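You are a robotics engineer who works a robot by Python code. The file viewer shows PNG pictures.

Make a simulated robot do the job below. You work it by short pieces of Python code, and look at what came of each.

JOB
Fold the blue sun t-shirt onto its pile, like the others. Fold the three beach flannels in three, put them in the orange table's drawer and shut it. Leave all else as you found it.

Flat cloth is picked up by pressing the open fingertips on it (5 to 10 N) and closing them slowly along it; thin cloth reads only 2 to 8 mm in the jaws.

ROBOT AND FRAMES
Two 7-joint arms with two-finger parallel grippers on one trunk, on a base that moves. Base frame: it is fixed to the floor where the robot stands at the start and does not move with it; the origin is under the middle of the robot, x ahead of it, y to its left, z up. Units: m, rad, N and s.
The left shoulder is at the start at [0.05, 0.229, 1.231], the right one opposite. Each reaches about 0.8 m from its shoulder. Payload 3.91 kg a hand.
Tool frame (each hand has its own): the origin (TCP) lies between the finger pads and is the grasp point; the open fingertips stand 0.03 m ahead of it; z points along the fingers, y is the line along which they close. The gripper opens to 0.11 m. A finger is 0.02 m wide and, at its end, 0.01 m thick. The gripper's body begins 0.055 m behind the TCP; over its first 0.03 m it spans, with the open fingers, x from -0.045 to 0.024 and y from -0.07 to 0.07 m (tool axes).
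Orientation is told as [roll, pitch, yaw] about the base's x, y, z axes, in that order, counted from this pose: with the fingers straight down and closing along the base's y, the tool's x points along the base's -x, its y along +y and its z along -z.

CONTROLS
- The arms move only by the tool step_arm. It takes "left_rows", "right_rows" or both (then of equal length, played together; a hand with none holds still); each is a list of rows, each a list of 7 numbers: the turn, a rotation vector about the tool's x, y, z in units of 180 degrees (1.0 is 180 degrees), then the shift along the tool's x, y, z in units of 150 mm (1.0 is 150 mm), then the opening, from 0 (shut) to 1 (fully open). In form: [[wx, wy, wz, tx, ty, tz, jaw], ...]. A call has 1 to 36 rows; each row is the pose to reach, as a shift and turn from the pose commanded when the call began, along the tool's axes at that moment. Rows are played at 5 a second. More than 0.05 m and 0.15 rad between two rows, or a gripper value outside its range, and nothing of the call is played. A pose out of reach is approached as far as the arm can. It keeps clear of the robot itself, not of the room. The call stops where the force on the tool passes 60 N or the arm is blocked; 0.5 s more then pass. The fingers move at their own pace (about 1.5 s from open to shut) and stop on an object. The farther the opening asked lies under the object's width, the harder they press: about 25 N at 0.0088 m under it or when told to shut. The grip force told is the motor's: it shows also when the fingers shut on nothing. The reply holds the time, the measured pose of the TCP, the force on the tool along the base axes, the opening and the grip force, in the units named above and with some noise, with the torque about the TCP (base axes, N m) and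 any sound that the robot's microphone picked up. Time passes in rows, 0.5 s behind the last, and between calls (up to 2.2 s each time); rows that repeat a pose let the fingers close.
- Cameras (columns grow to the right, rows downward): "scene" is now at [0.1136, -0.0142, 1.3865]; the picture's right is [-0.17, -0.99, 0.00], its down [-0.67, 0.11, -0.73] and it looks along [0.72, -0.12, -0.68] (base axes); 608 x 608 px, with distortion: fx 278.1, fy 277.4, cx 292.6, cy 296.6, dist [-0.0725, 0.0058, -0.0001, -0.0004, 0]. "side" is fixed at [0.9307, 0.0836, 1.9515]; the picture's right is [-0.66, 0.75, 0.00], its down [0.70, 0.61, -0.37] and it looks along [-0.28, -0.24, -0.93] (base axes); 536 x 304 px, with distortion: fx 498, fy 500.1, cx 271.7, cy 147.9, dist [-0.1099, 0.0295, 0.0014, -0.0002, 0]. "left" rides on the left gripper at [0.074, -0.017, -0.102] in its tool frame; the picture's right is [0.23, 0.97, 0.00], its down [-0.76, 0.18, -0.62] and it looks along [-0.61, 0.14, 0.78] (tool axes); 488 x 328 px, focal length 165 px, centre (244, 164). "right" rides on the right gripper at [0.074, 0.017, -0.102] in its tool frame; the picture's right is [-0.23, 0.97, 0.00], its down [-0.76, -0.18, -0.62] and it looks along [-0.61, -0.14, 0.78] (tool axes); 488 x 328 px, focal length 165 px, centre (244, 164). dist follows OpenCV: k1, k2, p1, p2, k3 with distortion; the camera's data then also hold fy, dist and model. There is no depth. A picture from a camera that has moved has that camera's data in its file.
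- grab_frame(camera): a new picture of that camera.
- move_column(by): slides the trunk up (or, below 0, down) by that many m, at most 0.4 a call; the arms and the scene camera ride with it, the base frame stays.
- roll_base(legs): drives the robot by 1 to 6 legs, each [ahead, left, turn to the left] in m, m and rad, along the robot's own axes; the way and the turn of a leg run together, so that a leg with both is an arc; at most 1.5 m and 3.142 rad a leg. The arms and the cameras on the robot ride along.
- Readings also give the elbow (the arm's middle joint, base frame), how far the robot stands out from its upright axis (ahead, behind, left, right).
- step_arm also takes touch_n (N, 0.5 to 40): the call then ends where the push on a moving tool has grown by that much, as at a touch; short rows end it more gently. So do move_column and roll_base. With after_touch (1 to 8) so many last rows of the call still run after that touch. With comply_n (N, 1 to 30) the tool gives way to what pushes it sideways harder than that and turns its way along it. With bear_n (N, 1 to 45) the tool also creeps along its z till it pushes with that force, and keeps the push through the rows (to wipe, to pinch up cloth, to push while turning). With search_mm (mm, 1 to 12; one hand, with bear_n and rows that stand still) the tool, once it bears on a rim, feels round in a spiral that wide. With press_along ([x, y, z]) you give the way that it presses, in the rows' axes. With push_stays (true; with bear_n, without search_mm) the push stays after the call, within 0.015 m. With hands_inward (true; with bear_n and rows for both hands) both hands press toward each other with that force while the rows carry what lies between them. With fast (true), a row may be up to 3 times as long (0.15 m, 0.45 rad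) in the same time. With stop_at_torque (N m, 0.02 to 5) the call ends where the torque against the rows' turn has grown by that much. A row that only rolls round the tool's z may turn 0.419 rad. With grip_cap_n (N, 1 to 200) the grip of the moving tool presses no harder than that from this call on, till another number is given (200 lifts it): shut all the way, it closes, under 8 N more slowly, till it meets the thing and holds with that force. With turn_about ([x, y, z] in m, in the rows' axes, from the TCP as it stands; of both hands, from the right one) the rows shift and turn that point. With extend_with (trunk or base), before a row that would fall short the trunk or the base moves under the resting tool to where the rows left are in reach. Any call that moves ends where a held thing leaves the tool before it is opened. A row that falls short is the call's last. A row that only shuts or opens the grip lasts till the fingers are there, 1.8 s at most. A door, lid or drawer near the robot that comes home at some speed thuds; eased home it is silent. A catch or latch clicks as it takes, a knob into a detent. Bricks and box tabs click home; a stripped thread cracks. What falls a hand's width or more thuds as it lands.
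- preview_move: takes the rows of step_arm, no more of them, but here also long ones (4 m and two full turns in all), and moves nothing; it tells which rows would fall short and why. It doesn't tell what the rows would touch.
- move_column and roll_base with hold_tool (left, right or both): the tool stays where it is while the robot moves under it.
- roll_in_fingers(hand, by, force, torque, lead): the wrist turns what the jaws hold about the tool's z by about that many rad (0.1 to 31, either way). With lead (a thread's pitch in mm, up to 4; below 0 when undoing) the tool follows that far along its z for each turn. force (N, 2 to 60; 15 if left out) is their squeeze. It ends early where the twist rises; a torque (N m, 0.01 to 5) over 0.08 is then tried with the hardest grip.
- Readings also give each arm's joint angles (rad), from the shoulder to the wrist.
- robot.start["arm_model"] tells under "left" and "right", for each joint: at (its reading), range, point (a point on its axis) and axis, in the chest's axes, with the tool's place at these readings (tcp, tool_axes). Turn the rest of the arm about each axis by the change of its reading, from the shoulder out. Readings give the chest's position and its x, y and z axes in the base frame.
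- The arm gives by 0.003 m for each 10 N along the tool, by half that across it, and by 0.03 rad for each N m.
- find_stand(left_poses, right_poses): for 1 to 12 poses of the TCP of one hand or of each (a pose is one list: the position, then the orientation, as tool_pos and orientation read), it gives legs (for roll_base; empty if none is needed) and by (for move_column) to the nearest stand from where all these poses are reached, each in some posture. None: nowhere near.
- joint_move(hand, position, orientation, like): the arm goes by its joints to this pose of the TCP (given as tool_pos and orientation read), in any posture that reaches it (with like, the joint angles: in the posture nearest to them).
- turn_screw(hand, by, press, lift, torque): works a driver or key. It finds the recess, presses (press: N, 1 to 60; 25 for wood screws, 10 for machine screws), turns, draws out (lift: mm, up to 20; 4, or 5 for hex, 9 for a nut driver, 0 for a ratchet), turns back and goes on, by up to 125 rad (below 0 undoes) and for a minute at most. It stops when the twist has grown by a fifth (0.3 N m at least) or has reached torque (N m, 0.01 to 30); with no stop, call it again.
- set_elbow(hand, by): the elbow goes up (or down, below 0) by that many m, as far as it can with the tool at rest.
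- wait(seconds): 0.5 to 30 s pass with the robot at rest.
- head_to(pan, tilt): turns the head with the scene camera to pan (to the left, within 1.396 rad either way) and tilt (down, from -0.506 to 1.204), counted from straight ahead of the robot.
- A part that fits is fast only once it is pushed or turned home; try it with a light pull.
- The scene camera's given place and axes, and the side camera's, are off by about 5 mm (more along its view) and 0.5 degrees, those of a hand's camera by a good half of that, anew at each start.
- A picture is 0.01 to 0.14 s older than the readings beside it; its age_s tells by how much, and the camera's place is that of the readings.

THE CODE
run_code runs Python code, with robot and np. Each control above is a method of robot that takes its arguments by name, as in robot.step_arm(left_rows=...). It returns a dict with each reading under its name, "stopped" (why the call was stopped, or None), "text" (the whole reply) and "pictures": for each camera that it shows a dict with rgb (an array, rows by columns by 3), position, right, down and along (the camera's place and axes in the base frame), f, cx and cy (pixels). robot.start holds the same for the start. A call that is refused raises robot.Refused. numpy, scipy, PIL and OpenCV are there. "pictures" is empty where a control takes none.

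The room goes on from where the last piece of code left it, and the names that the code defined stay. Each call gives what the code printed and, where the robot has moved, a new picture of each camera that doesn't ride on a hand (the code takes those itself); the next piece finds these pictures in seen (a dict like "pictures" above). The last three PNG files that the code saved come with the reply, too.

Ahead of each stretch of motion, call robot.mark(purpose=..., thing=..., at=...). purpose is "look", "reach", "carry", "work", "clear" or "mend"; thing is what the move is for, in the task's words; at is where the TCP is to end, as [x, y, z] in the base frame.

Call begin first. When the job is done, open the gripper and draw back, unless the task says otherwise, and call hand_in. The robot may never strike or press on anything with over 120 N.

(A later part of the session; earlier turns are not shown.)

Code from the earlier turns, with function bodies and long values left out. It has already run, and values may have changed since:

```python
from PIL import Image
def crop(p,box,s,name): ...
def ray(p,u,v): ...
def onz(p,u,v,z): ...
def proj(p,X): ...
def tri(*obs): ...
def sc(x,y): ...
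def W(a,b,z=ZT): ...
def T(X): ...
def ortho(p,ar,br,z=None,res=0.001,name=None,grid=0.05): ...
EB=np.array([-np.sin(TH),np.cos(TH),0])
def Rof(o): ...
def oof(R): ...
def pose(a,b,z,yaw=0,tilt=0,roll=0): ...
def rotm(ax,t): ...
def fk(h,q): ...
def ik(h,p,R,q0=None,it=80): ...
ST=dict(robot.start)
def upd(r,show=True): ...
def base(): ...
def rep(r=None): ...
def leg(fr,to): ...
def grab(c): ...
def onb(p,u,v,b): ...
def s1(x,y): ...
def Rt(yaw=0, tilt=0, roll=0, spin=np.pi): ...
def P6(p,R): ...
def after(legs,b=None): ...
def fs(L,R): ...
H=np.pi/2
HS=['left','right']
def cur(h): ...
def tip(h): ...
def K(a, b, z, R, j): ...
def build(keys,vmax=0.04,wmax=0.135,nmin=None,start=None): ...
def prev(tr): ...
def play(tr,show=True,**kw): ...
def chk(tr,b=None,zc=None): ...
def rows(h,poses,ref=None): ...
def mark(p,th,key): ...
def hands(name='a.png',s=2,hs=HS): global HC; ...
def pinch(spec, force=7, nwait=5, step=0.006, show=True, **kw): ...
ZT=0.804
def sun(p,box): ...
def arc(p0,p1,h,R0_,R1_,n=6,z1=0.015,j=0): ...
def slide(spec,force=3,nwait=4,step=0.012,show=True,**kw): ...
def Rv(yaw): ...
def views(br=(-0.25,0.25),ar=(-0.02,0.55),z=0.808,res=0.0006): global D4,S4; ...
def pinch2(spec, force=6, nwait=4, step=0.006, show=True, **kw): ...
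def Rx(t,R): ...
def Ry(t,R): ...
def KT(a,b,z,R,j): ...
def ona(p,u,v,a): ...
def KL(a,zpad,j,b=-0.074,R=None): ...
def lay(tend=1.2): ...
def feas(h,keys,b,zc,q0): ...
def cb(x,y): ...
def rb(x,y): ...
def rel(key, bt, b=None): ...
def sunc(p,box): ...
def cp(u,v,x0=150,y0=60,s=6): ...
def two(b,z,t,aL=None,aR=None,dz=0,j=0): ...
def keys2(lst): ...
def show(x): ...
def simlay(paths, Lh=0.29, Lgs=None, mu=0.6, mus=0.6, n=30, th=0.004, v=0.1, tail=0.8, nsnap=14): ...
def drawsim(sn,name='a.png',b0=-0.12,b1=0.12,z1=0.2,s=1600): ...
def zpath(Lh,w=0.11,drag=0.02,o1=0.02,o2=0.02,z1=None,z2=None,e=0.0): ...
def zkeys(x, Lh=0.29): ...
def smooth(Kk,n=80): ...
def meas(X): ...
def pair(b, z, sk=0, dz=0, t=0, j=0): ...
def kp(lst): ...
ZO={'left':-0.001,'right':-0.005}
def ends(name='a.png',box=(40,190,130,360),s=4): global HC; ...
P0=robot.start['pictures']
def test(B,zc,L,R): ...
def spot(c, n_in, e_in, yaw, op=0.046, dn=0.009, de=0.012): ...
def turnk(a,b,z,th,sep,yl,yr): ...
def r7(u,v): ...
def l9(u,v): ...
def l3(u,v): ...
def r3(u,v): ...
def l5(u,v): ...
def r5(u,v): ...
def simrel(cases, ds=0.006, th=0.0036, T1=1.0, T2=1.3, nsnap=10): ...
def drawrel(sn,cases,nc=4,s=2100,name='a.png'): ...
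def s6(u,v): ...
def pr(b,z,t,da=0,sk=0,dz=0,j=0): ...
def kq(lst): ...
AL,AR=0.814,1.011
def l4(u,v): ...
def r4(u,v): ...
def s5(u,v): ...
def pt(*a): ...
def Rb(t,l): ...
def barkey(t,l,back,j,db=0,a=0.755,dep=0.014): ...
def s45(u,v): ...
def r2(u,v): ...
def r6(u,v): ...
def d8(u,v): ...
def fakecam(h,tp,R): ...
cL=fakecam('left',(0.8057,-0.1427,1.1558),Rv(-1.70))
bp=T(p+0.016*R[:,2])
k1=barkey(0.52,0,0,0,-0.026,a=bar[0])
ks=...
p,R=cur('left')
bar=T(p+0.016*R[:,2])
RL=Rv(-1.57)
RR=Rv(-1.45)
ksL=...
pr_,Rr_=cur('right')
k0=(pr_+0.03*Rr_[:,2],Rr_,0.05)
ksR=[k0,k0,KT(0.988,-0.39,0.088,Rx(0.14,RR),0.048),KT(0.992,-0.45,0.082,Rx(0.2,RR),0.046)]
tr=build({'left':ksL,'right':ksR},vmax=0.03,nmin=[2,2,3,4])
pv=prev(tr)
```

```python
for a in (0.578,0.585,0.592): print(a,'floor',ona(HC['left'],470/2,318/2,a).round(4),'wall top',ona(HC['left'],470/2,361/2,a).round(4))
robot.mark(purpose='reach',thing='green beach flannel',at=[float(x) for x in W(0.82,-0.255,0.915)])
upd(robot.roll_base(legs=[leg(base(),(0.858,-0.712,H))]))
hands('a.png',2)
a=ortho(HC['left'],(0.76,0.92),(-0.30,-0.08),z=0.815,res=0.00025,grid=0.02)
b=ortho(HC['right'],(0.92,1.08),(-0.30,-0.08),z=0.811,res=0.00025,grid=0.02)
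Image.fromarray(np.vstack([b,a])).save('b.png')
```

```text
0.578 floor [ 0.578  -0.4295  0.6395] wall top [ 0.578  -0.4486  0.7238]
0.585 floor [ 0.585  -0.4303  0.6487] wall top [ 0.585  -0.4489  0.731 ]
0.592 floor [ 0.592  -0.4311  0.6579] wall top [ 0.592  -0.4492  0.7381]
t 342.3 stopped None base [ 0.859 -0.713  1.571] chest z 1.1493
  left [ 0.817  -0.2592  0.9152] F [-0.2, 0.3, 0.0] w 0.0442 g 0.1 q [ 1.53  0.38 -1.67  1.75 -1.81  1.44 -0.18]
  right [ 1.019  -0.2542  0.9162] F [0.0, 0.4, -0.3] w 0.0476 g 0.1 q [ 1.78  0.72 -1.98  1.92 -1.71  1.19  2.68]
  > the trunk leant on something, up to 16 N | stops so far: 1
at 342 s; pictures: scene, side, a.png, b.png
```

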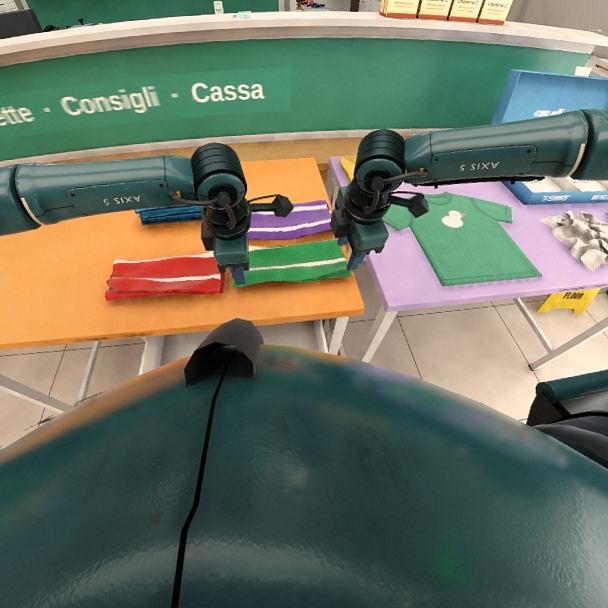

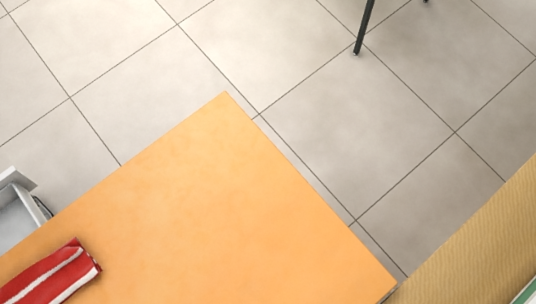

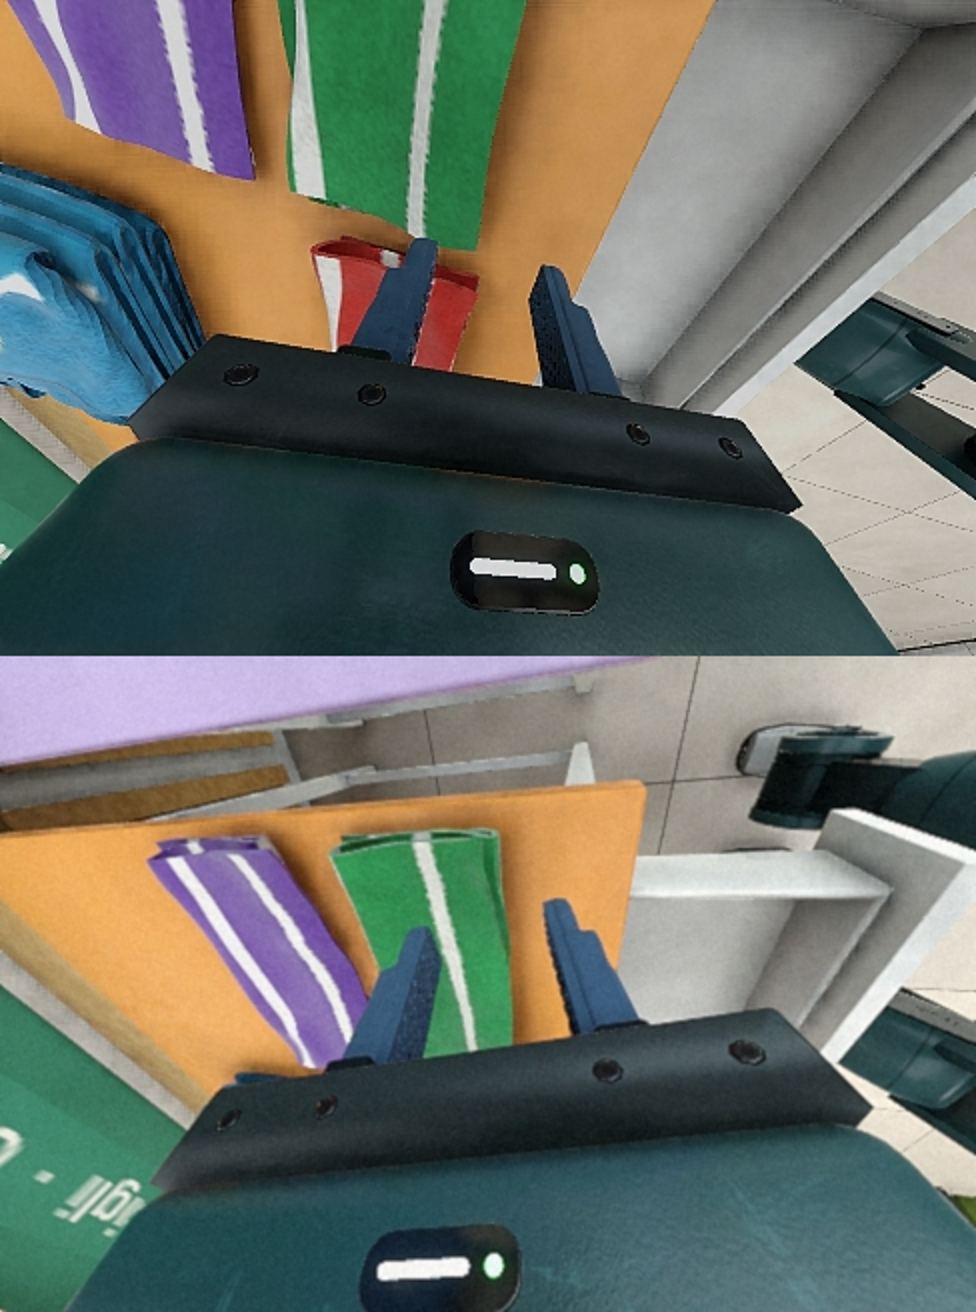

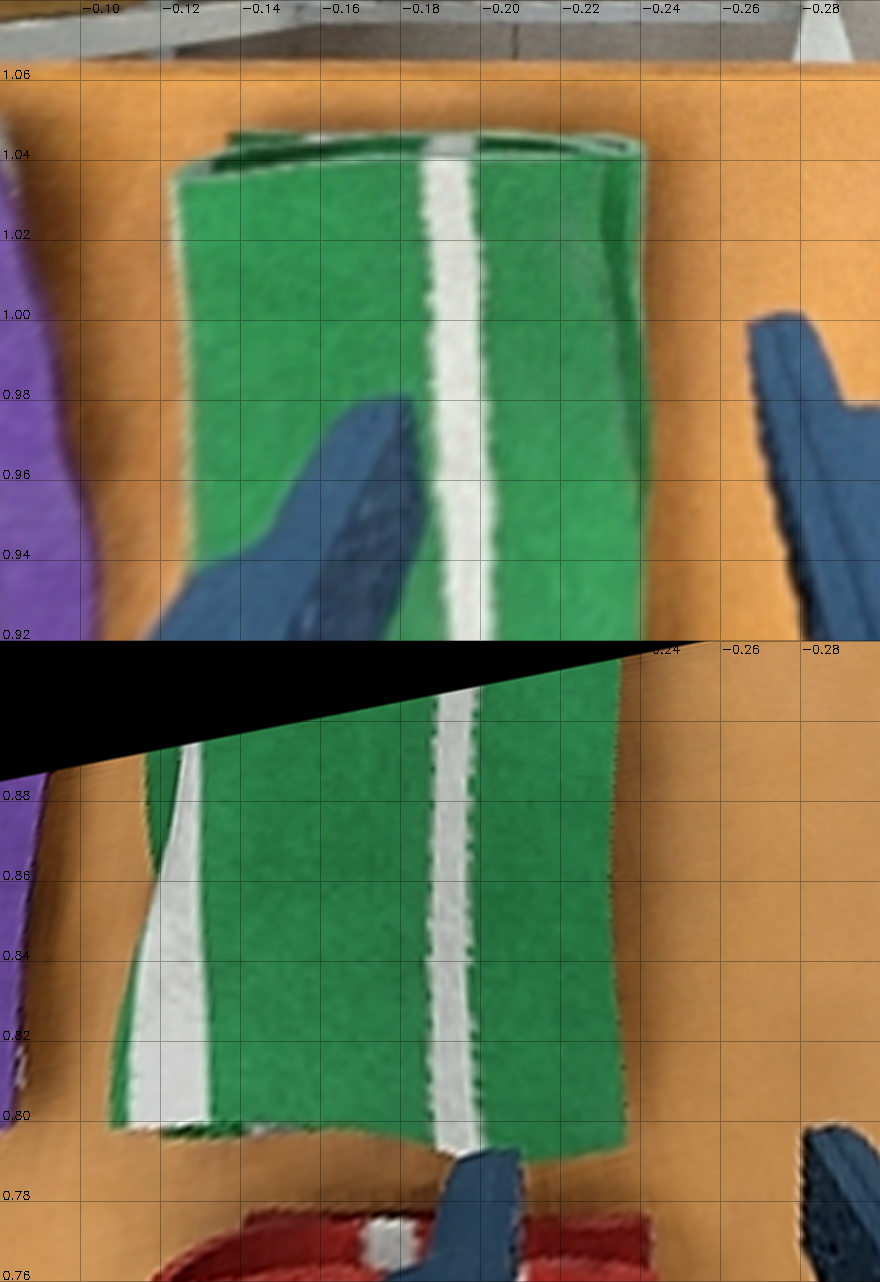

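```python
D5=grab('side');crop(D5,(0,140,90,270),8,'a.png')
print(ST['text'])
print('left cam panel top inner',[T(onz(HC['left'],u/2,v/2,0.775)).round(4).tolist() for u,v in [(800,310),(930,170)]],'outer',[T(onz(HC['left'],u/2,v/2,0.775)).round(4).tolist() for u,v in [(830,330),(960,195)]])
print('floor/front',[T(onz(HC['left'],u/2,v/2,0.649)).round(4).tolist() for u,v in [(645,382),(918,30)]])
print('right cam',T(onz(HC['right'],968/2,(862-656)/2,0.772)).round(4))
crop(HC['left'],(300,0,488,230),5,'b.png')
```

```text
time: 342.3
left_tool_pos: [1.3637, -0.4842, 0.9152]
left_orientation: [-0.182, -0.012, 2.971]
left_ft_force: [-0.2, 0.3, 0.0]
left_wrist_torque: [-0.05, -0.04, 0.0]
left_width: 0.0442
left_finger_force: 0.1
left_joint angles: [1.531, 0.382, -1.674, 1.754, -1.81, 1.44, -0.183]
left_elbow: [1.0629, -0.547, 1.1358]
right_tool_pos: [1.5639, -0.5118, 0.9162]
right_orientation: [-0.199, 0.025, 3.101]
right_ft_force: [0.0, 0.4, -0.3]
right_wrist_torque: [-0.04, -0.02, -0.01]
right_width: 0.0476
right_finger_force: 0.1
right_joint angles: [1.777, 0.716, -1.979, 1.925, -1.712, 1.19, 2.684]
right_elbow: [1.79, -0.718, 1.1921]
the trunk leant on something, up to 16 N
trunk travel left (down, up): [-0.369, 0.134]
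robot x, y, heading: [1.3316, -0.9388, 1.409]
stands out: [0.51, 0.3, 0.38, 0.49]
chest position: [1.3298, -0.9405, 1.1493]
chest axes: [[0.1602, 0.9871, 0.0005], [-0.9871, 0.1602, -0.0003], [-0.0004, -0.0005, 1.0]]
head pan, tilt: [-0.12, 0.949]
stops so far: 1
left cam panel top inner [[0.8013, -0.4778, 0.775], [0.8989, -0.4726, 0.775]] outer [[0.7929, -0.5083, 0.775], [0.8919, -0.4979, 0.775]]
floor/front [[0.5892, -0.496, 0.649], [0.9749, -0.4957, 0.649]]
right cam [ 1.0026 -0.5066  0.772 ]
at 342 s; pictures: a.png, b.png
```

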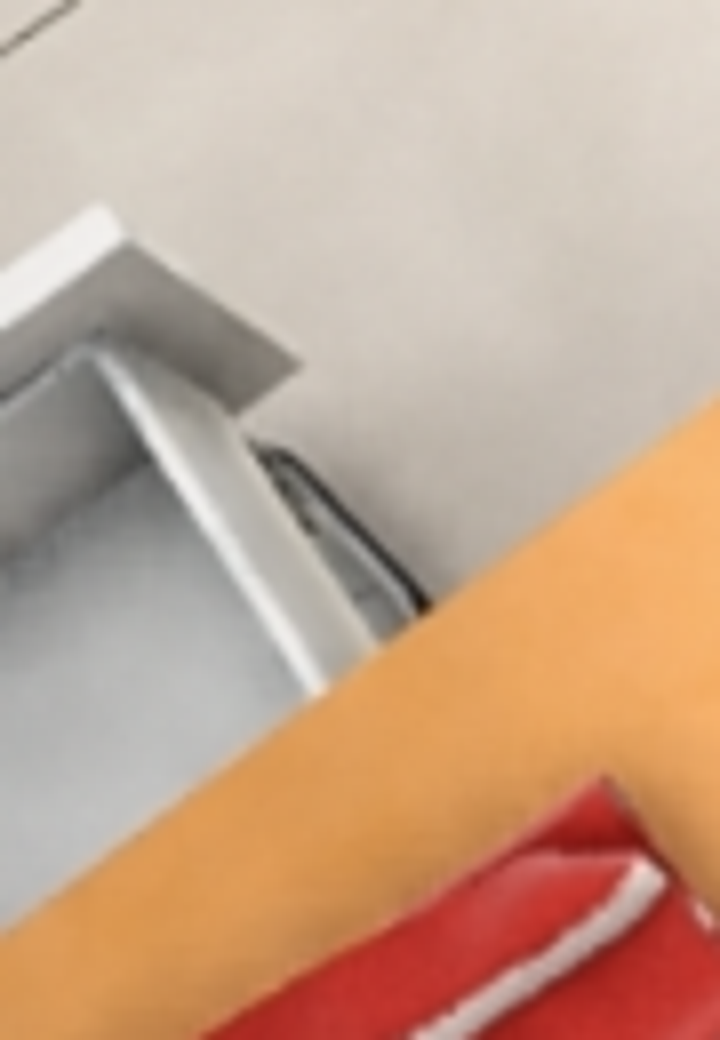

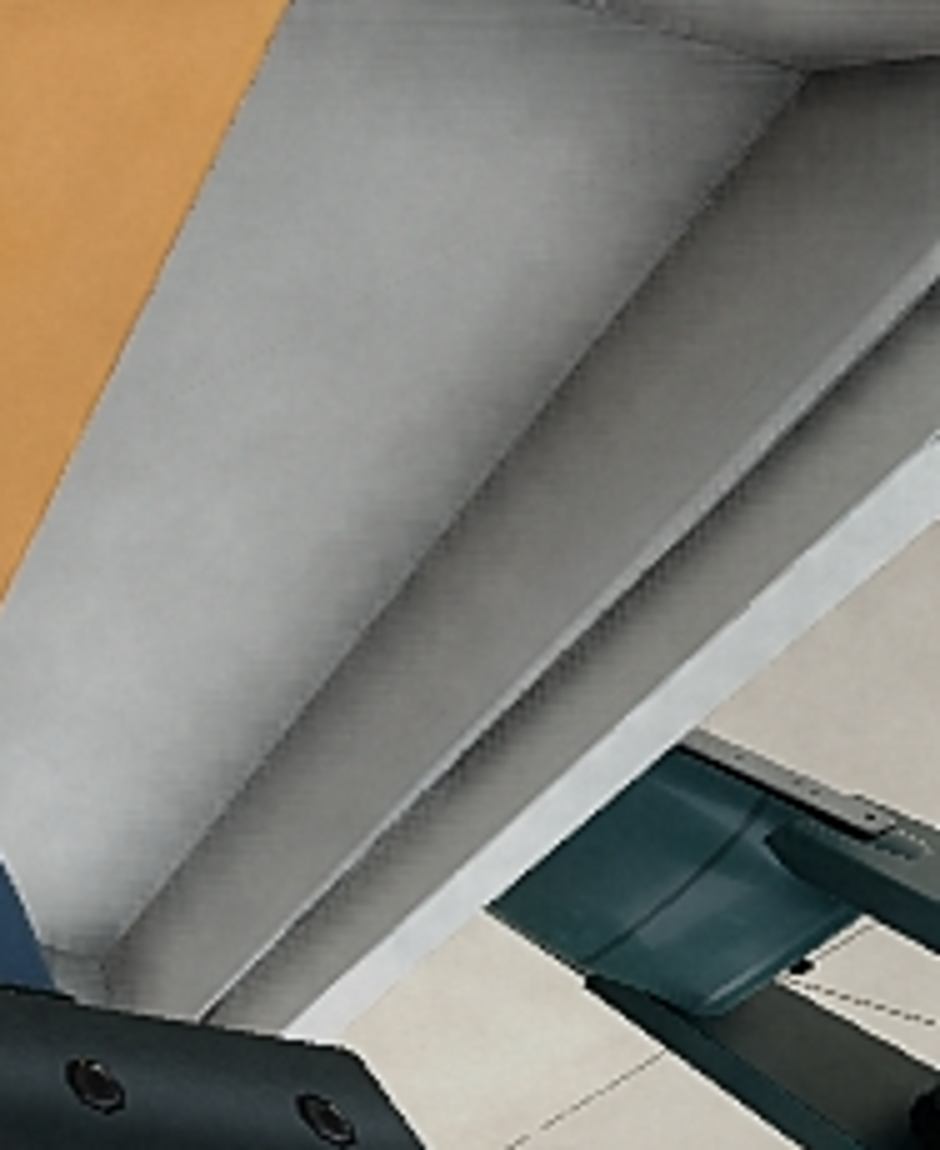

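```python
print(AL,AR,ZO,H,bar)
rep()
```

```text
0.814 1.011 {'left': -0.001, 'right': -0.005} 1.5707963267948966 [ 0.77417931 -0.56753307  0.71025965]
t 342.3 stopped None base [ 0.859 -0.713  1.571] chest z 1.1493
  left [ 0.817  -0.2592  0.9152] F [-0.2, 0.3, 0.0] w 0.0442 g 0.1 q [ 1.53  0.38 -1.67  1.75 -1.81  1.44 -0.18]
  right [ 1.019  -0.2542  0.9162] F [0.0, 0.4, -0.3] w 0.0476 g 0.1 q [ 1.78  0.72 -1.98  1.92 -1.71  1.19  2.68]
at 342 s; pictures: none, as the robot has not moved
```

```python
ps=grab('scene');pd=grab('side')
crop(ps,(0,0,608,608),1.6,'s.png')
crop(pd,(0,0,536,304),2,'d.png')
hands('h.png',2)
print({k:v for k,v in ST.items() if k not in('pictures','text')})
```

```text
{'stopped': None, 'time': 342.3, 'left_tool_pos': [1.3637, -0.4842, 0.9152], 'left_orientation': [-0.182, -0.012, 2.971], 'left_ft_force': [-0.2, 0.3, 0.0], 'left_wrist_torque': [-0.05, -0.04, 0.0], 'left_width': 0.0442, 'left_finger_force': 0.1, 'left_joint angles': [1.531, 0.382, -1.674, 1.754, -1.81, 1.44, -0.183], 'left_elbow': [1.0629, -0.547, 1.1358], 'right_tool_pos': [1.5639, -0.5118, 0.9162], 'right_orientation': [-0.199, 0.025, 3.101], 'right_ft_force': [0.0, 0.4, -0.3], 'right_wrist_torque': [-0.04, -0.02, -0.01], 'right_width': 0.0476, 'right_finger_force': 0.1, 'right_joint angles': [1.777, 0.716, -1.979, 1.925, -1.712, 1.19, 2.684], 'right_elbow': [1.79, -0.718, 1.1921], 'trunk travel left (down, up)': [-0.369, 0.134], 'robot x, y, heading': [1.3316, -0.9388, 1.409], 'stands out': [0.51, 0.3, 0.38, 0.49], 'chest position': [1.3298, -0.9405, 1.1493], 'chest axes': [[0.1602, 0.9871, 0.0005], [-0.9871, 0.1602, -0.0003], [-0.0004, -0.0005, 1.0]], 'head pan, tilt': [-0.12, 0.949], 'arm_model': {'left': {'at': [1.53048, 0.48869, -1.57376, 1.76592, -1.61234, 1.54968,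 -1.87117], 'range': [[-1.15192, 2.96706], [-0.40143, 2.56563], [-2.56563, 2.56563], [0.03491, 2.51327], [-2.86234, 2.86234], [-2.00713, 2.00713], [-3.00197, 3.00197]], 'point': [[0.05, 0.1646, 0.0], [0.05, 0.229, 0.0], [0.1321, 0.2727, -0.0033], [0.3329, 0.3569, -0.0115], [0.3797, 0.2707, -0.0137], [0.4387, 0.0755, -0.0166], [0.4389, 0.0752, -0.0716]], 'axis': [[0.0, -1.0, 0.0], [0.0404, 0.0, 0.9992], [-0.8823, -0.4694, 0.0356], [-0.0417, 0.0026, -0.9991], [-0.2889, 0.9573, 0.0145], [0.9574, 0.2888, 0.0024], [-0.0042, 0.0056, 1.0]], 'slides': [False, False, False, False, False, False, False], 'tcp': [0.4395, 0.0744, -0.2066], 'tool_axes': [[-1.0, 0.0073, -0.0042], [0.0073, 1.0, -0.0055], [0.0042, -0.0056, -1.0]]}, 'right': {'at': [0.86882, 1.0088, -1.05348, 2.22233, -1.9059, 1.701, -2.04186], 'range': [[-1.15192, 2.96706], [-0.40143, 2.56563], [-2.56563, 2.56563], [0.03491, 2.51327], [-2.86234, 2.86234], [-2.00713, 2.00713], [-3.00197, 3.00197]], 'point': [[0.05, -0.1646, 0.0], [0.05, -0.229, 0.0], [0.0878, -0.3077, -0.032], [0.1938, -0.4821, -0.1086], [0.2545, -0.4053, -0.1027], [0.347, -0.2255, -0.0759], [0.3467, -0.2252, -0.1309]], 'axis': [[0.0, -1.0, 0.0], [-0.6458, 0.0, -0.7635], [0.4069, -0.8462, -0.3441], [0.2417, -0.2636, 0.9339], [0.4538, 0.8814, 0.1313], [-0.8895, 0.4569, 0.0071], [-0.0056, 0.0046, -1.0]], 'slides': [False, False, False, False, False, False, False], 'tcp': [0.346, -0.2246, -0.2659], 'tool_axes': [[-1.0, 0.0034, 0.0056], [0.0034, 1.0, 0.0046], [-0.0056, 0.0046, -1.0]]}}, "left joints allow a turn about the tool's z of": [2.793, -3.491], "right joints allow a turn about the tool's z of": [0.349, -5.585], 'left_mean force': [-0.7, -0.39, -0.05], 'right_mean force': [-0.01, 0.14, -0.23], 'left hand out of reach, approached as far as the arm can':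 'row 10 (row 10: joint 6 at its end (1 is at the shoulder); short by 0.005 m and 0.0 rad)', 'stops so far': 1, 'stopped in leg 1': "the robot was blocked (the scanner: something stands in the base's way); the commanded pose is now the measured one", 'stopped in row 3 (right hand)': 'the held thing left the tool; the commanded pose is now the measured one', 'the trunk leant on something, up to 16 N': ''}
at 342 s; pictures: s.png, d.png, h.png
```

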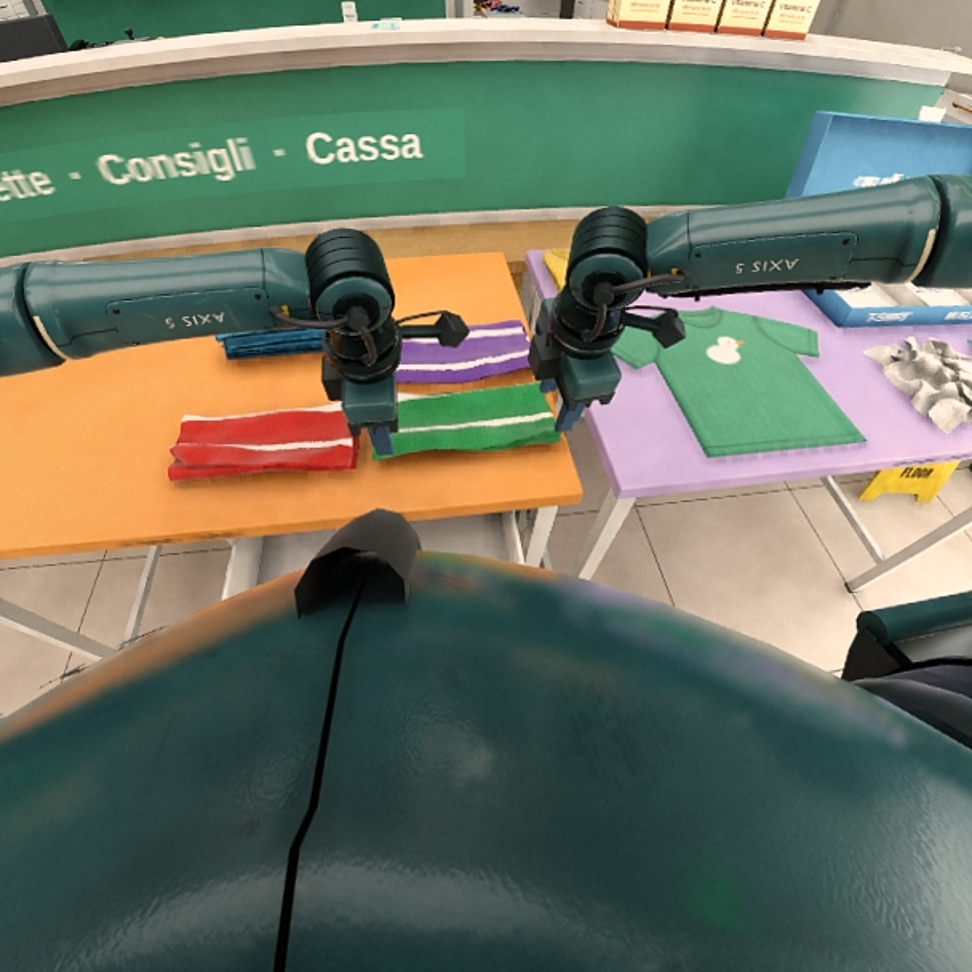

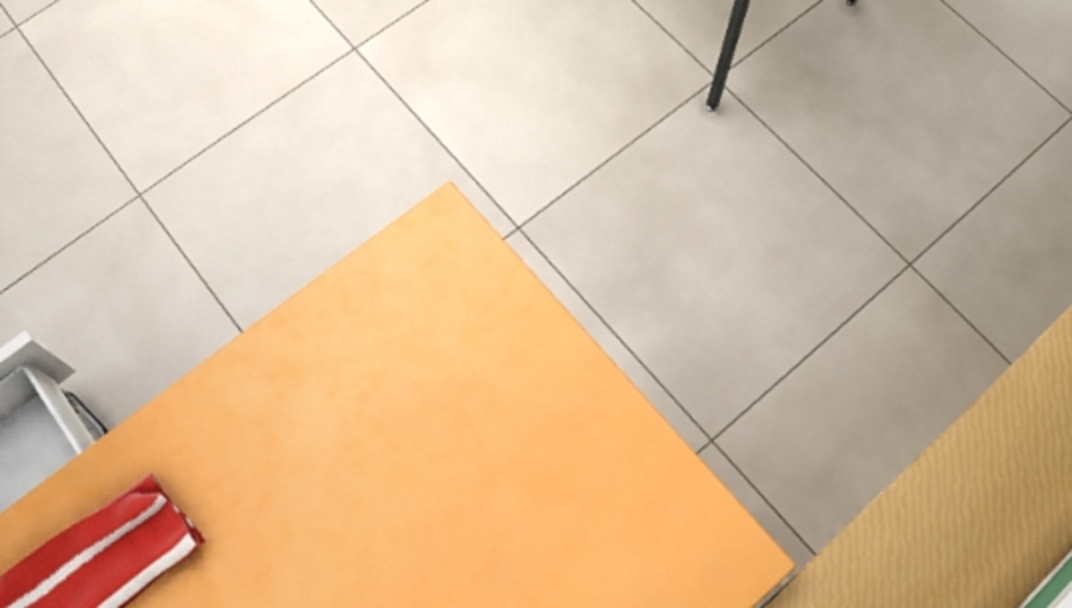

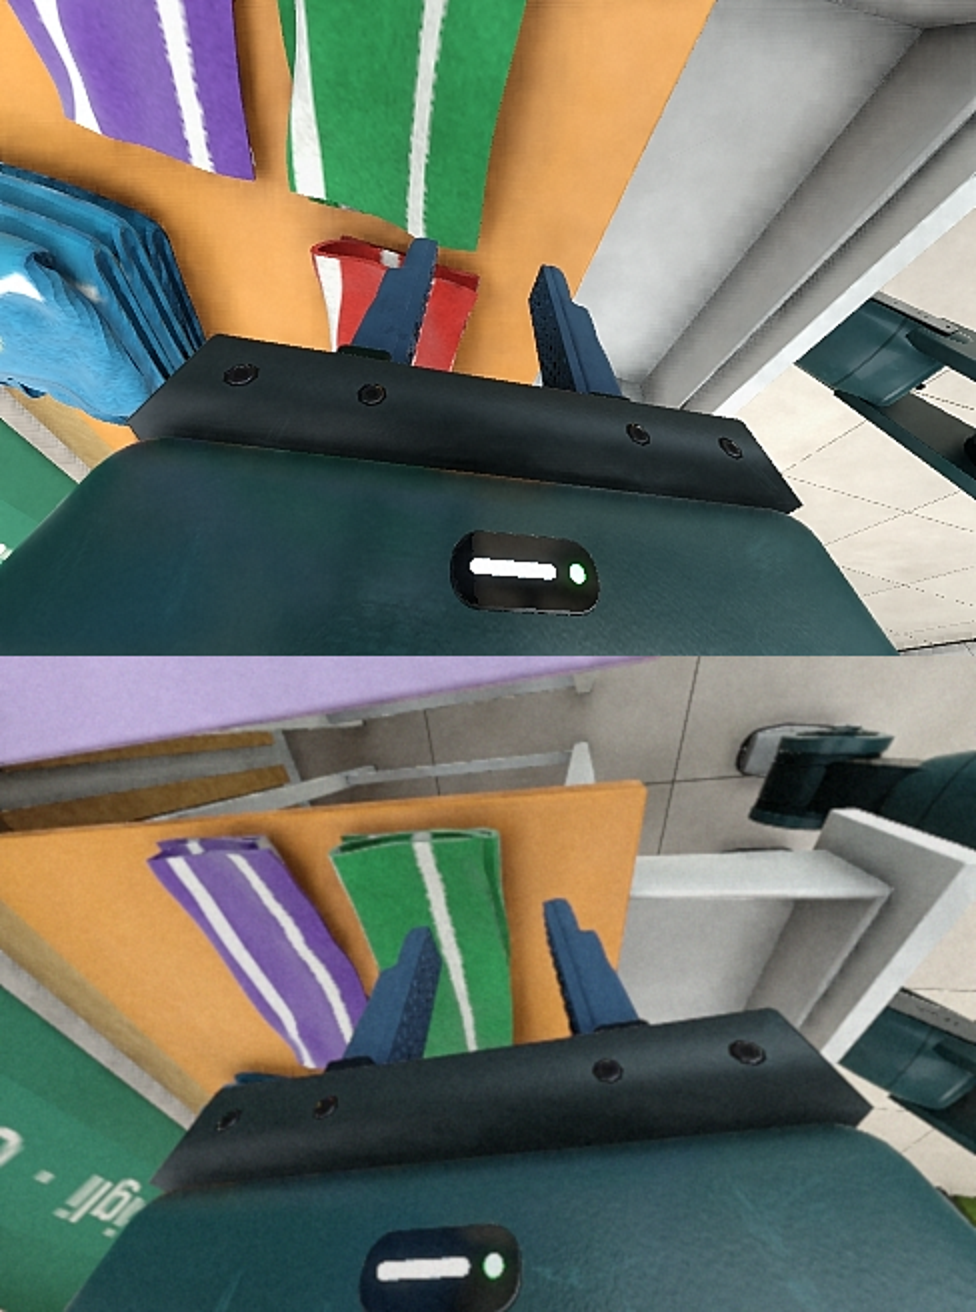

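```python
print('wall', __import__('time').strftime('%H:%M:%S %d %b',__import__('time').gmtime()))
ST.pop('the trunk leant on something, up to 16 N',None)
robot.mark(purpose='mend',thing="orange table's drawer",at=[float(x) for x in ST['left_tool_pos']])
r=upd(robot.roll_base(legs=[[-0.018,0,0]],hold_tool='both'))
HC={h:grab(h) for h in HS}
i1=ortho(HC['left'],(0.74,0.92),(-0.32,-0.08),z=ZT+0.012,res=0.0004,grid=0.02)
i2=ortho(HC['right'],(0.92,1.10),(-0.32,-0.08),z=ZT+0.012,res=0.0004,grid=0.02)
Image.fromarray(np.vstack([i2,i1])).save('o.png')
ends('e.png',box=(60,200,120,330),s=4)
```

```text
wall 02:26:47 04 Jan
t 343.4 stopped None base [ 0.854 -0.733  1.575] chest z 1.1492
  left [ 0.8178 -0.2585  0.914 ] F [-0.2, 0.4, -0.2] w 0.0442 g 0.0 q [ 1.53  0.36 -1.67  1.68 -1.8   1.43 -0.24]
  right [ 1.0191 -0.2537  0.9155] F [-0.3, 0.2, -0.2] w 0.0476 g 0.0 q [ 1.76  0.69 -1.97  1.85 -1.69  1.19  2.63]
  > the trunk leant on something, up to 12 N | stops so far: 1
at 343 s; pictures: scene, side, o.png, e.png
```

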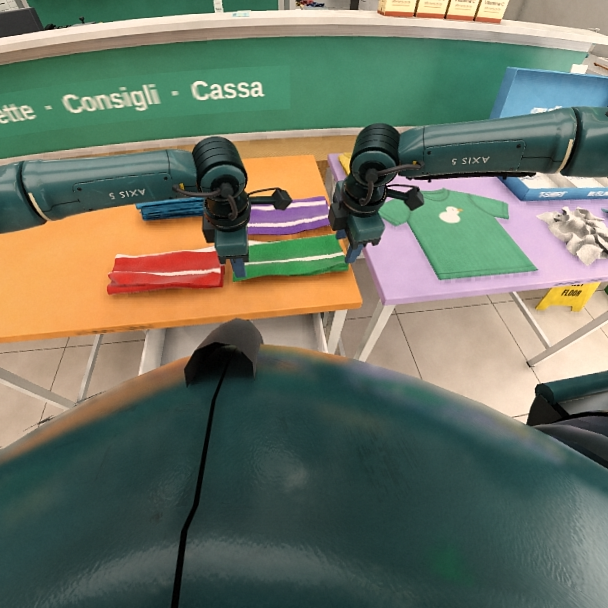

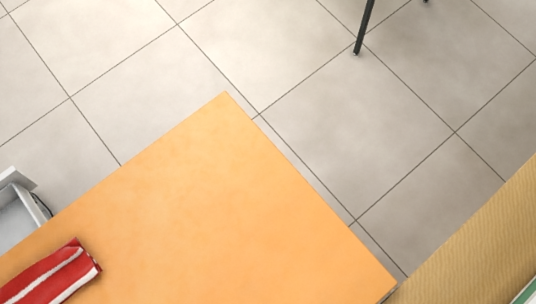

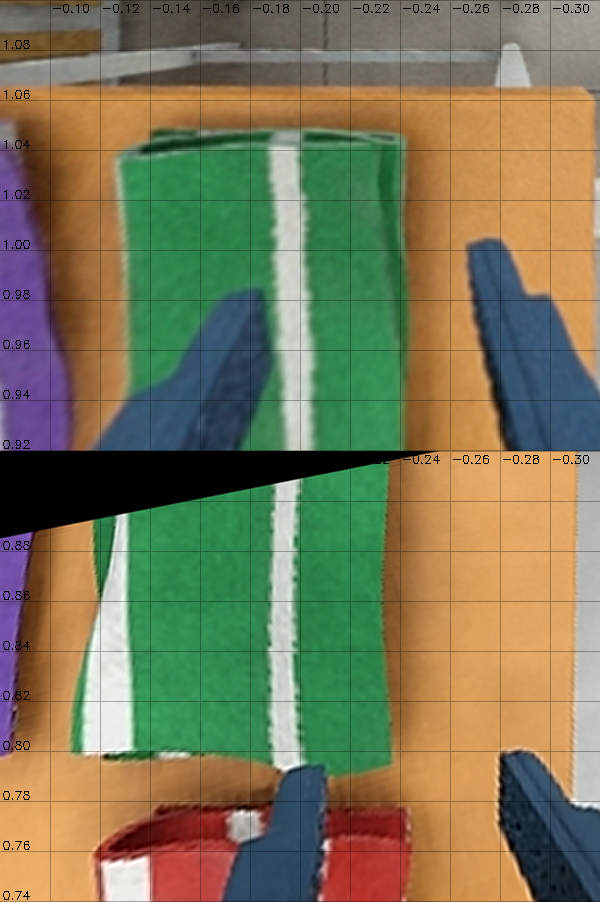

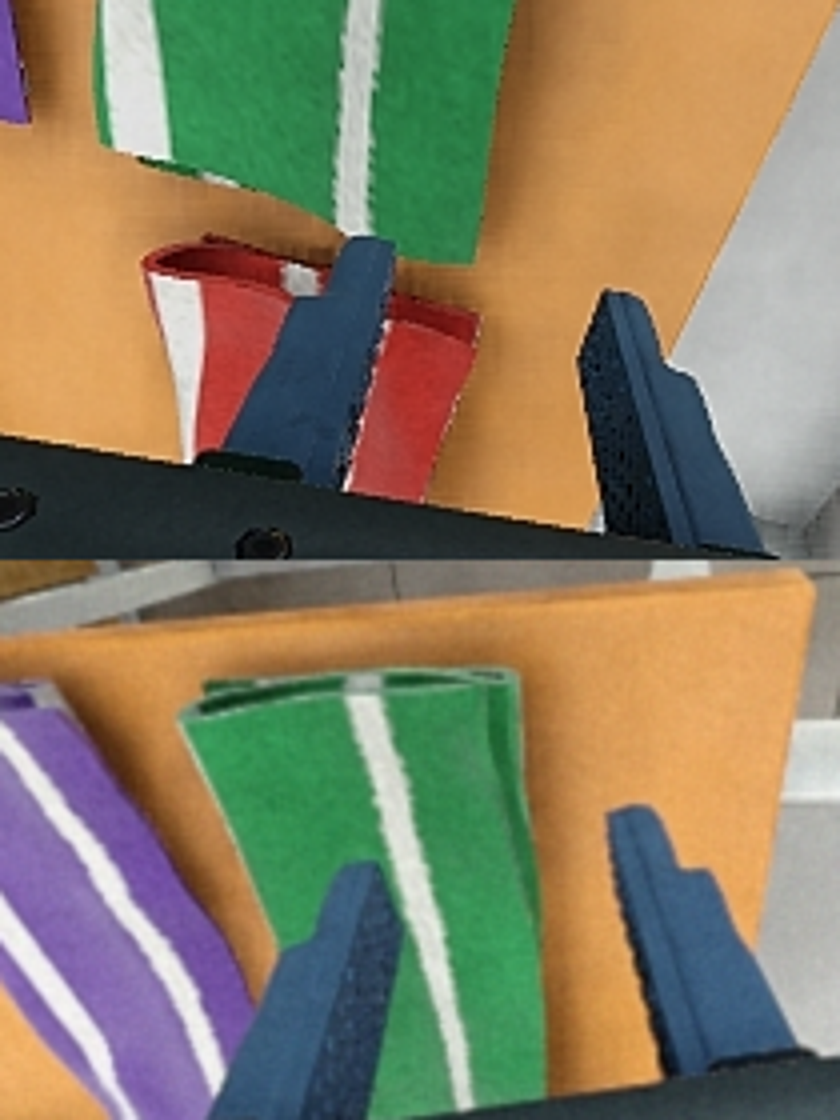

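```python
p=HC['left'];P,R=cur('left')
def ontool(p,u,v,x,P,R):
    o,r=ray(p,u,v);o=R.T@(o-P);r=R.T@r;return (o+r*(x-o[0])/r[0]).round(4)
for uv in [(215,335),(755,420),(130,425),(802,510),(140,440),(785,515),(60,500),(0,565),(830,545),(897,655)]:
    print(uv,ontool(p,uv[0]/2,uv[1]/2,0.024,P,R))
for uv in [(415,240),(437,240),(405,265),(385,272),(355,345),(415,362),(545,266),(557,268),(572,303),(583,308),(622,395),(560,385)]:
    print('f',uv,ontool(p,uv[0]/2,uv[1]/2,0.010,P,R))
ps=seen['scene'];crop(ps,(180,110,440,300),4,'s.png')
```

```text
(215, 335) [ 0.024  -0.0585 -0.0545]
(755, 420) [ 0.024   0.0588 -0.0541]
(130, 425) [ 0.024  -0.0578 -0.074 ]
(802, 510) [ 0.024   0.0537 -0.0749]
(140, 440) [ 0.024  -0.0551 -0.076 ]
(785, 515) [ 0.024   0.0489 -0.0762]
(60, 500) [ 0.024  -0.0574 -0.0842]
(0, 565) [ 0.024  -0.0571 -0.0906]
(830, 545) [ 0.024   0.0544 -0.0806]
(897, 655) [ 0.024   0.0523 -0.0942]
f (415, 240) [ 0.01   -0.0349  0.0317]
f (437, 240) [ 0.01   -0.026   0.0363]
f (405, 265) [ 0.01   -0.0347  0.0093]
f (385, 272) [ 0.01   -0.0403  0.0017]
f (355, 345) [ 0.01   -0.0388 -0.0368]
f (415, 362) [ 0.01   -0.0227 -0.0394]
f (545, 266) [0.01   0.0237 0.0334]
f (557, 268) [0.01   0.0296 0.034 ]
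f (572, 303) [0.01  0.031 0.006]
f (583, 308) [0.01   0.0351 0.0039]
f (622, 395) [ 0.01    0.0367 -0.0393]
f (560, 385) [ 0.01    0.0177 -0.0393]
at 343 s; pictures: s.png
```

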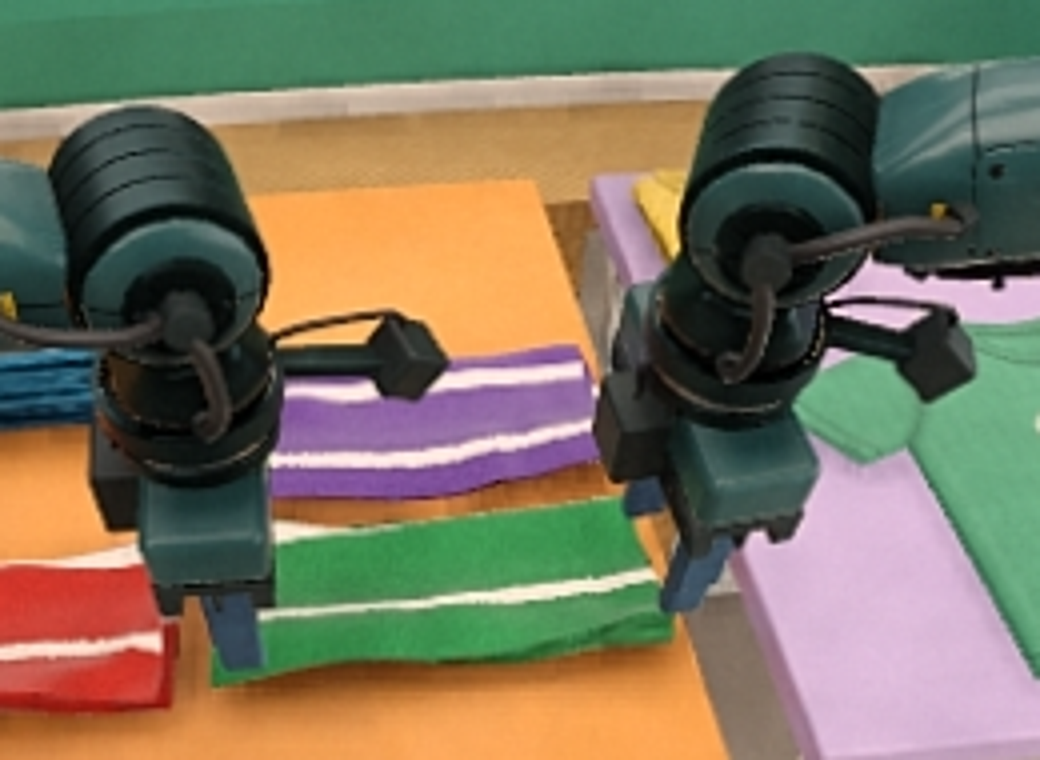

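```python
def ki(h,a,bi,zi,t,j,R0=None):
    # key by the far (+b) finger's inner tip edge
    R=Rx(t,(RL if h=='left' else RR) if R0 is None else R0);y=R[:,1]*np.sign(R[:,1]@EB)
    return (W(a,bi,ZT+zi+ZO[h])-y*j/2,R,j)
def body_pts(j):
    pts=[]
    for s in(-1,1):
        for z in np.linspace(0.03,-0.055,18):
            th=0.01 if z>0.005 else 0.019
            for x in(-0.01,0.01): pts.append((x,s*(max(j,0.01)/2+th),z))
        for z in np.linspace(-0.055,-0.115,13):
            for x in(-0.045,0.024): pts.append((x,s*0.062,z))
        for y in np.linspace(0,0.062,7):
            for x in(-0.045,0.024): pts.append((x,s*y,-0.055))
    return np.array(pts)
PANEL=-0.504
def rectd(P,b0,b1,z0,z1):
    db=np.maximum(np.maximum(b0-P[:,1],P[:,1]-b1),0);dz=np.maximum(np.maximum(z0-P[:,2],P[:,2]-z1),0);return np.hypot(db,dz).min()
def clear(tr,last=None):
    for h in tr:
        out=[]
        for p,R,j in tr[h]:
            X=p+body_pts(j)@R.T;P=np.array([T(x) for x in X])
            out.append((rectd(P,-0.315,0.315,0.779,0.804),min(rectd(P,PANEL-0.017,PANEL,0.62,0.775),rectd(P,PANEL-0.017,PANEL+0.008,0.62,0.731))))
        out=np.array(out);o=out if last is None else out[-last:]
        print(h,'table',(o[:,0]*1000).round().astype(int).tolist(),'\n     panel',(o[:,1]*1000).round().astype(int).tolist())
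AL,AR=0.816,1.021
zi=0.011
down={'left':[ki('left',AL,-0.203,0.035,0.2,0.045),ki('left',AL,-0.203,zi,0.2,0.045)],
      'right':[ki('right',AR,-0.207,0.035,0.2,0.045),ki('right',AR,-0.207,zi,0.2,0.045)]}
tr=build(down,vmax=[0.03,0.01]);chk(tr);prev(tr)
st={h:(ki(h,a,b,zi,0.35,0)[0]-0.03*ki(h,a,b,zi,0.35,0)[1][:,2],ki(h,a,b,zi,0.35,0)[1],0) for h,a,b in(('left',AL,-0.203),('right',AR,-0.207))}
AL,AR=0.818,1.019
da=0.78-0.9185
for RRy in (-1.45,):
    RR=Rv(RRy)
    ks=kq([(-0.19,0.06,0.35,0,0,0,0),(-0.19,0.13,0.35,-0.01,0,0,0),(-0.27,0.135,0.35,da*0.6,0,0,0),(-0.345,0.09,0.35,da,0,0,0),(-0.335,-0.01,0.35,da,0,0,0),(-0.328,-0.065,0.35,da,0,0,0),(-0.36,-0.105,0.3,da,0,0,0),(-0.40,-0.135,0.2,da,0,0,0)])
    t2=build(ks,vmax=0.025,start=st);chk(t2);clear(t2)
```

```text
left err 0.0002 at 2 wrist dist 0.458 0.473 
  qmin [ 1.4   0.31 -1.74  1.5  -1.92  1.28 -0.3 ] qmax [ 1.48  0.33 -1.7   1.58 -1.85  1.37 -0.28]
right err 0.0001 at 3 wrist dist 0.416 0.433 
  qmin [ 1.61  0.64 -2.03  1.7  -1.8   1.04  2.6 ] qmax [ 1.7   0.67 -2.    1.78 -1.74  1.12  2.61]
5 rows: every row is in reach
left err 0.0001 at 6 wrist dist 0.273 0.469 
  qmin [ 1.09  0.31 -2.    1.52 -2.53  1.09 -0.31] qmax [ 1.63  0.93 -1.64  2.35 -1.87  1.44  0.02]
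right err 0.0002 at 6 wrist dist 0.335 0.431 
  qmin [ 0.72  0.34 -2.04  1.71 -2.65  1.    2.61] qmax [ 1.85  0.65 -1.25  2.11 -1.74  1.92  2.97]
left table [19, 35, 54, 80, 109, 124, 126, 127, 128, 129, 129, 126, 119, 112, 104, 95, 80, 61, 39, 17, 6, 3, 2, 2, 11, 11, 25, 43] 
     panel [247, 259, 270, 285, 303, 313, 311, 301, 289, 276, 266, 254, 235, 214, 196, 184, 175, 160, 142, 125, 112, 102, 96, 91, 75, 53, 36, 19]
right table [15, 31, 49, 76, 105, 119, 121, 123, 124, 124, 124, 122, 115, 107, 100, 91, 76, 57, 35, 13, 5, 4, 1, 3, 7, 9, 23, 42] 
     panel [238, 251, 263, 278, 296, 306, 303, 294, 281, 269, 258, 247, 231, 210, 192, 180, 170, 153, 135, 118, 105, 95, 89, 84, 69, 47, 30, 13]
at 343 s; pictures: scene, side
```

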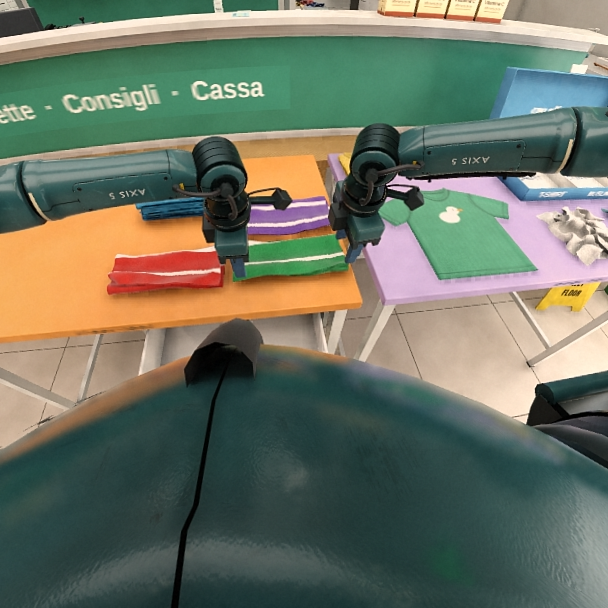

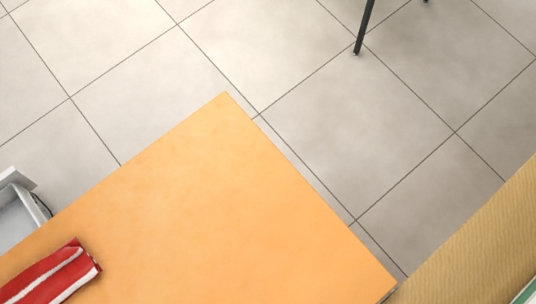

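```python
mark('reach','green beach flannel',down['left'][-1])
r=play(tr)
ends('e.png',box=(70,200,150,330),s=5)
```

```text
t 344.9 stopped None base [ 0.854 -0.733  1.575] chest z 1.1494
  left [ 0.8163 -0.231   0.8401] F [-0.5, 0.5, 2.1] w 0.0445 g 0.0 q [ 1.4   0.32 -1.74  1.51 -1.92  1.28 -0.3 ]
  right [ 1.0236 -0.2351  0.8351] F [0.0, 0.0, 0.2] w 0.0445 g 0.0 q [ 1.59  0.63 -2.01  1.7  -1.81  1.06  2.61]
  > left joints allow a turn about the tool's z of: [2.618, -3.84] | right joints allow a turn about the tool's z of: [0.349, -5.585] | stops so far: 1
at 345 s; pictures: scene, side, e.png
```

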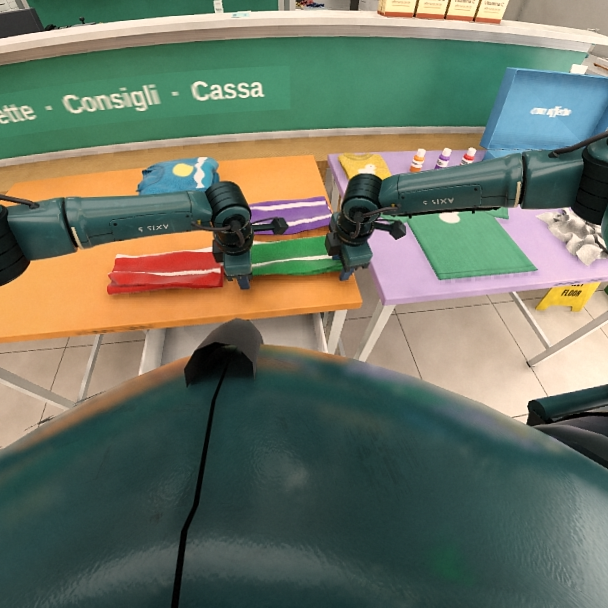

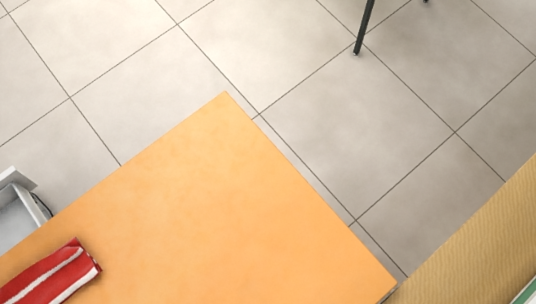

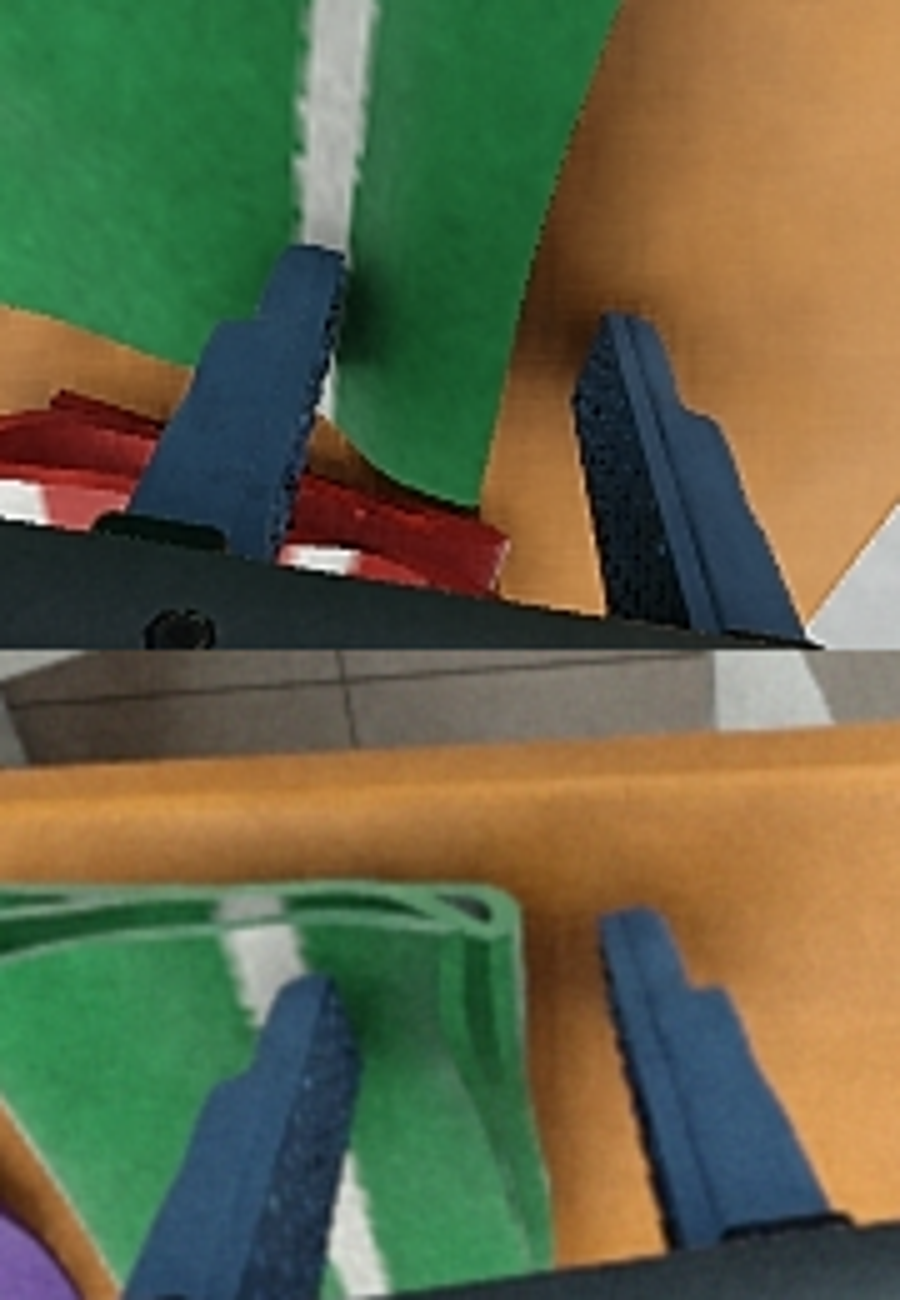

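```python
def scoop(spec,j0=0.045,t0=0.2,t1=0.33,step=0.005):
    js=list(np.arange(j0-step,0.0099,-step))+[0.004,0,0]
    tr={}
    for h,(a,bi,z) in spec.items():
        o=[]
        for j in js:
            jg=max(j,0.012);t=min(t1,max(t0,np.arcsin(np.sin(t0)*(j0+0.01)/(jg+0.01))))
            k=ki(h,a,bi,z,t,jg);o.append((k[0]-0.03*k[1][:,2],k[1],j))
        tr[h]=o
    return tr
tr=scoop({'left':(0.816,-0.203,0.011),'right':(1.021,-0.207,0.0095)})
prev(tr)
robot.mark(purpose='reach',thing='green beach flannel',at=[float(x) for x in tr['left'][-1][0]])
r=play(tr)
ends('e.png',box=(70,200,150,330),s=5)
```

```text
10 rows: every row is in reach
t 347.8 stopped None base [ 0.854 -0.733  1.575] chest z 1.1504
  left [ 0.8155 -0.2191  0.8405] F [-0.2, 0.3, 1.5] w 0.0136 g 24.6 q [ 1.4   0.34 -1.76  1.56 -2.06  1.23 -0.22]
  right [ 1.0216 -0.2226  0.8365] F [-1.4, -0.3, 2.2] w 0.0082 g 14.0 q [ 1.6   0.63 -2.04  1.73 -1.98  1.    2.74]
  > left joints allow a turn about the tool's z of: [2.967, -3.84] | right joints allow a turn about the tool's z of: [0.349, -5.76] | stops so far: 1
at 348 s; pictures: scene, side, e.png
```

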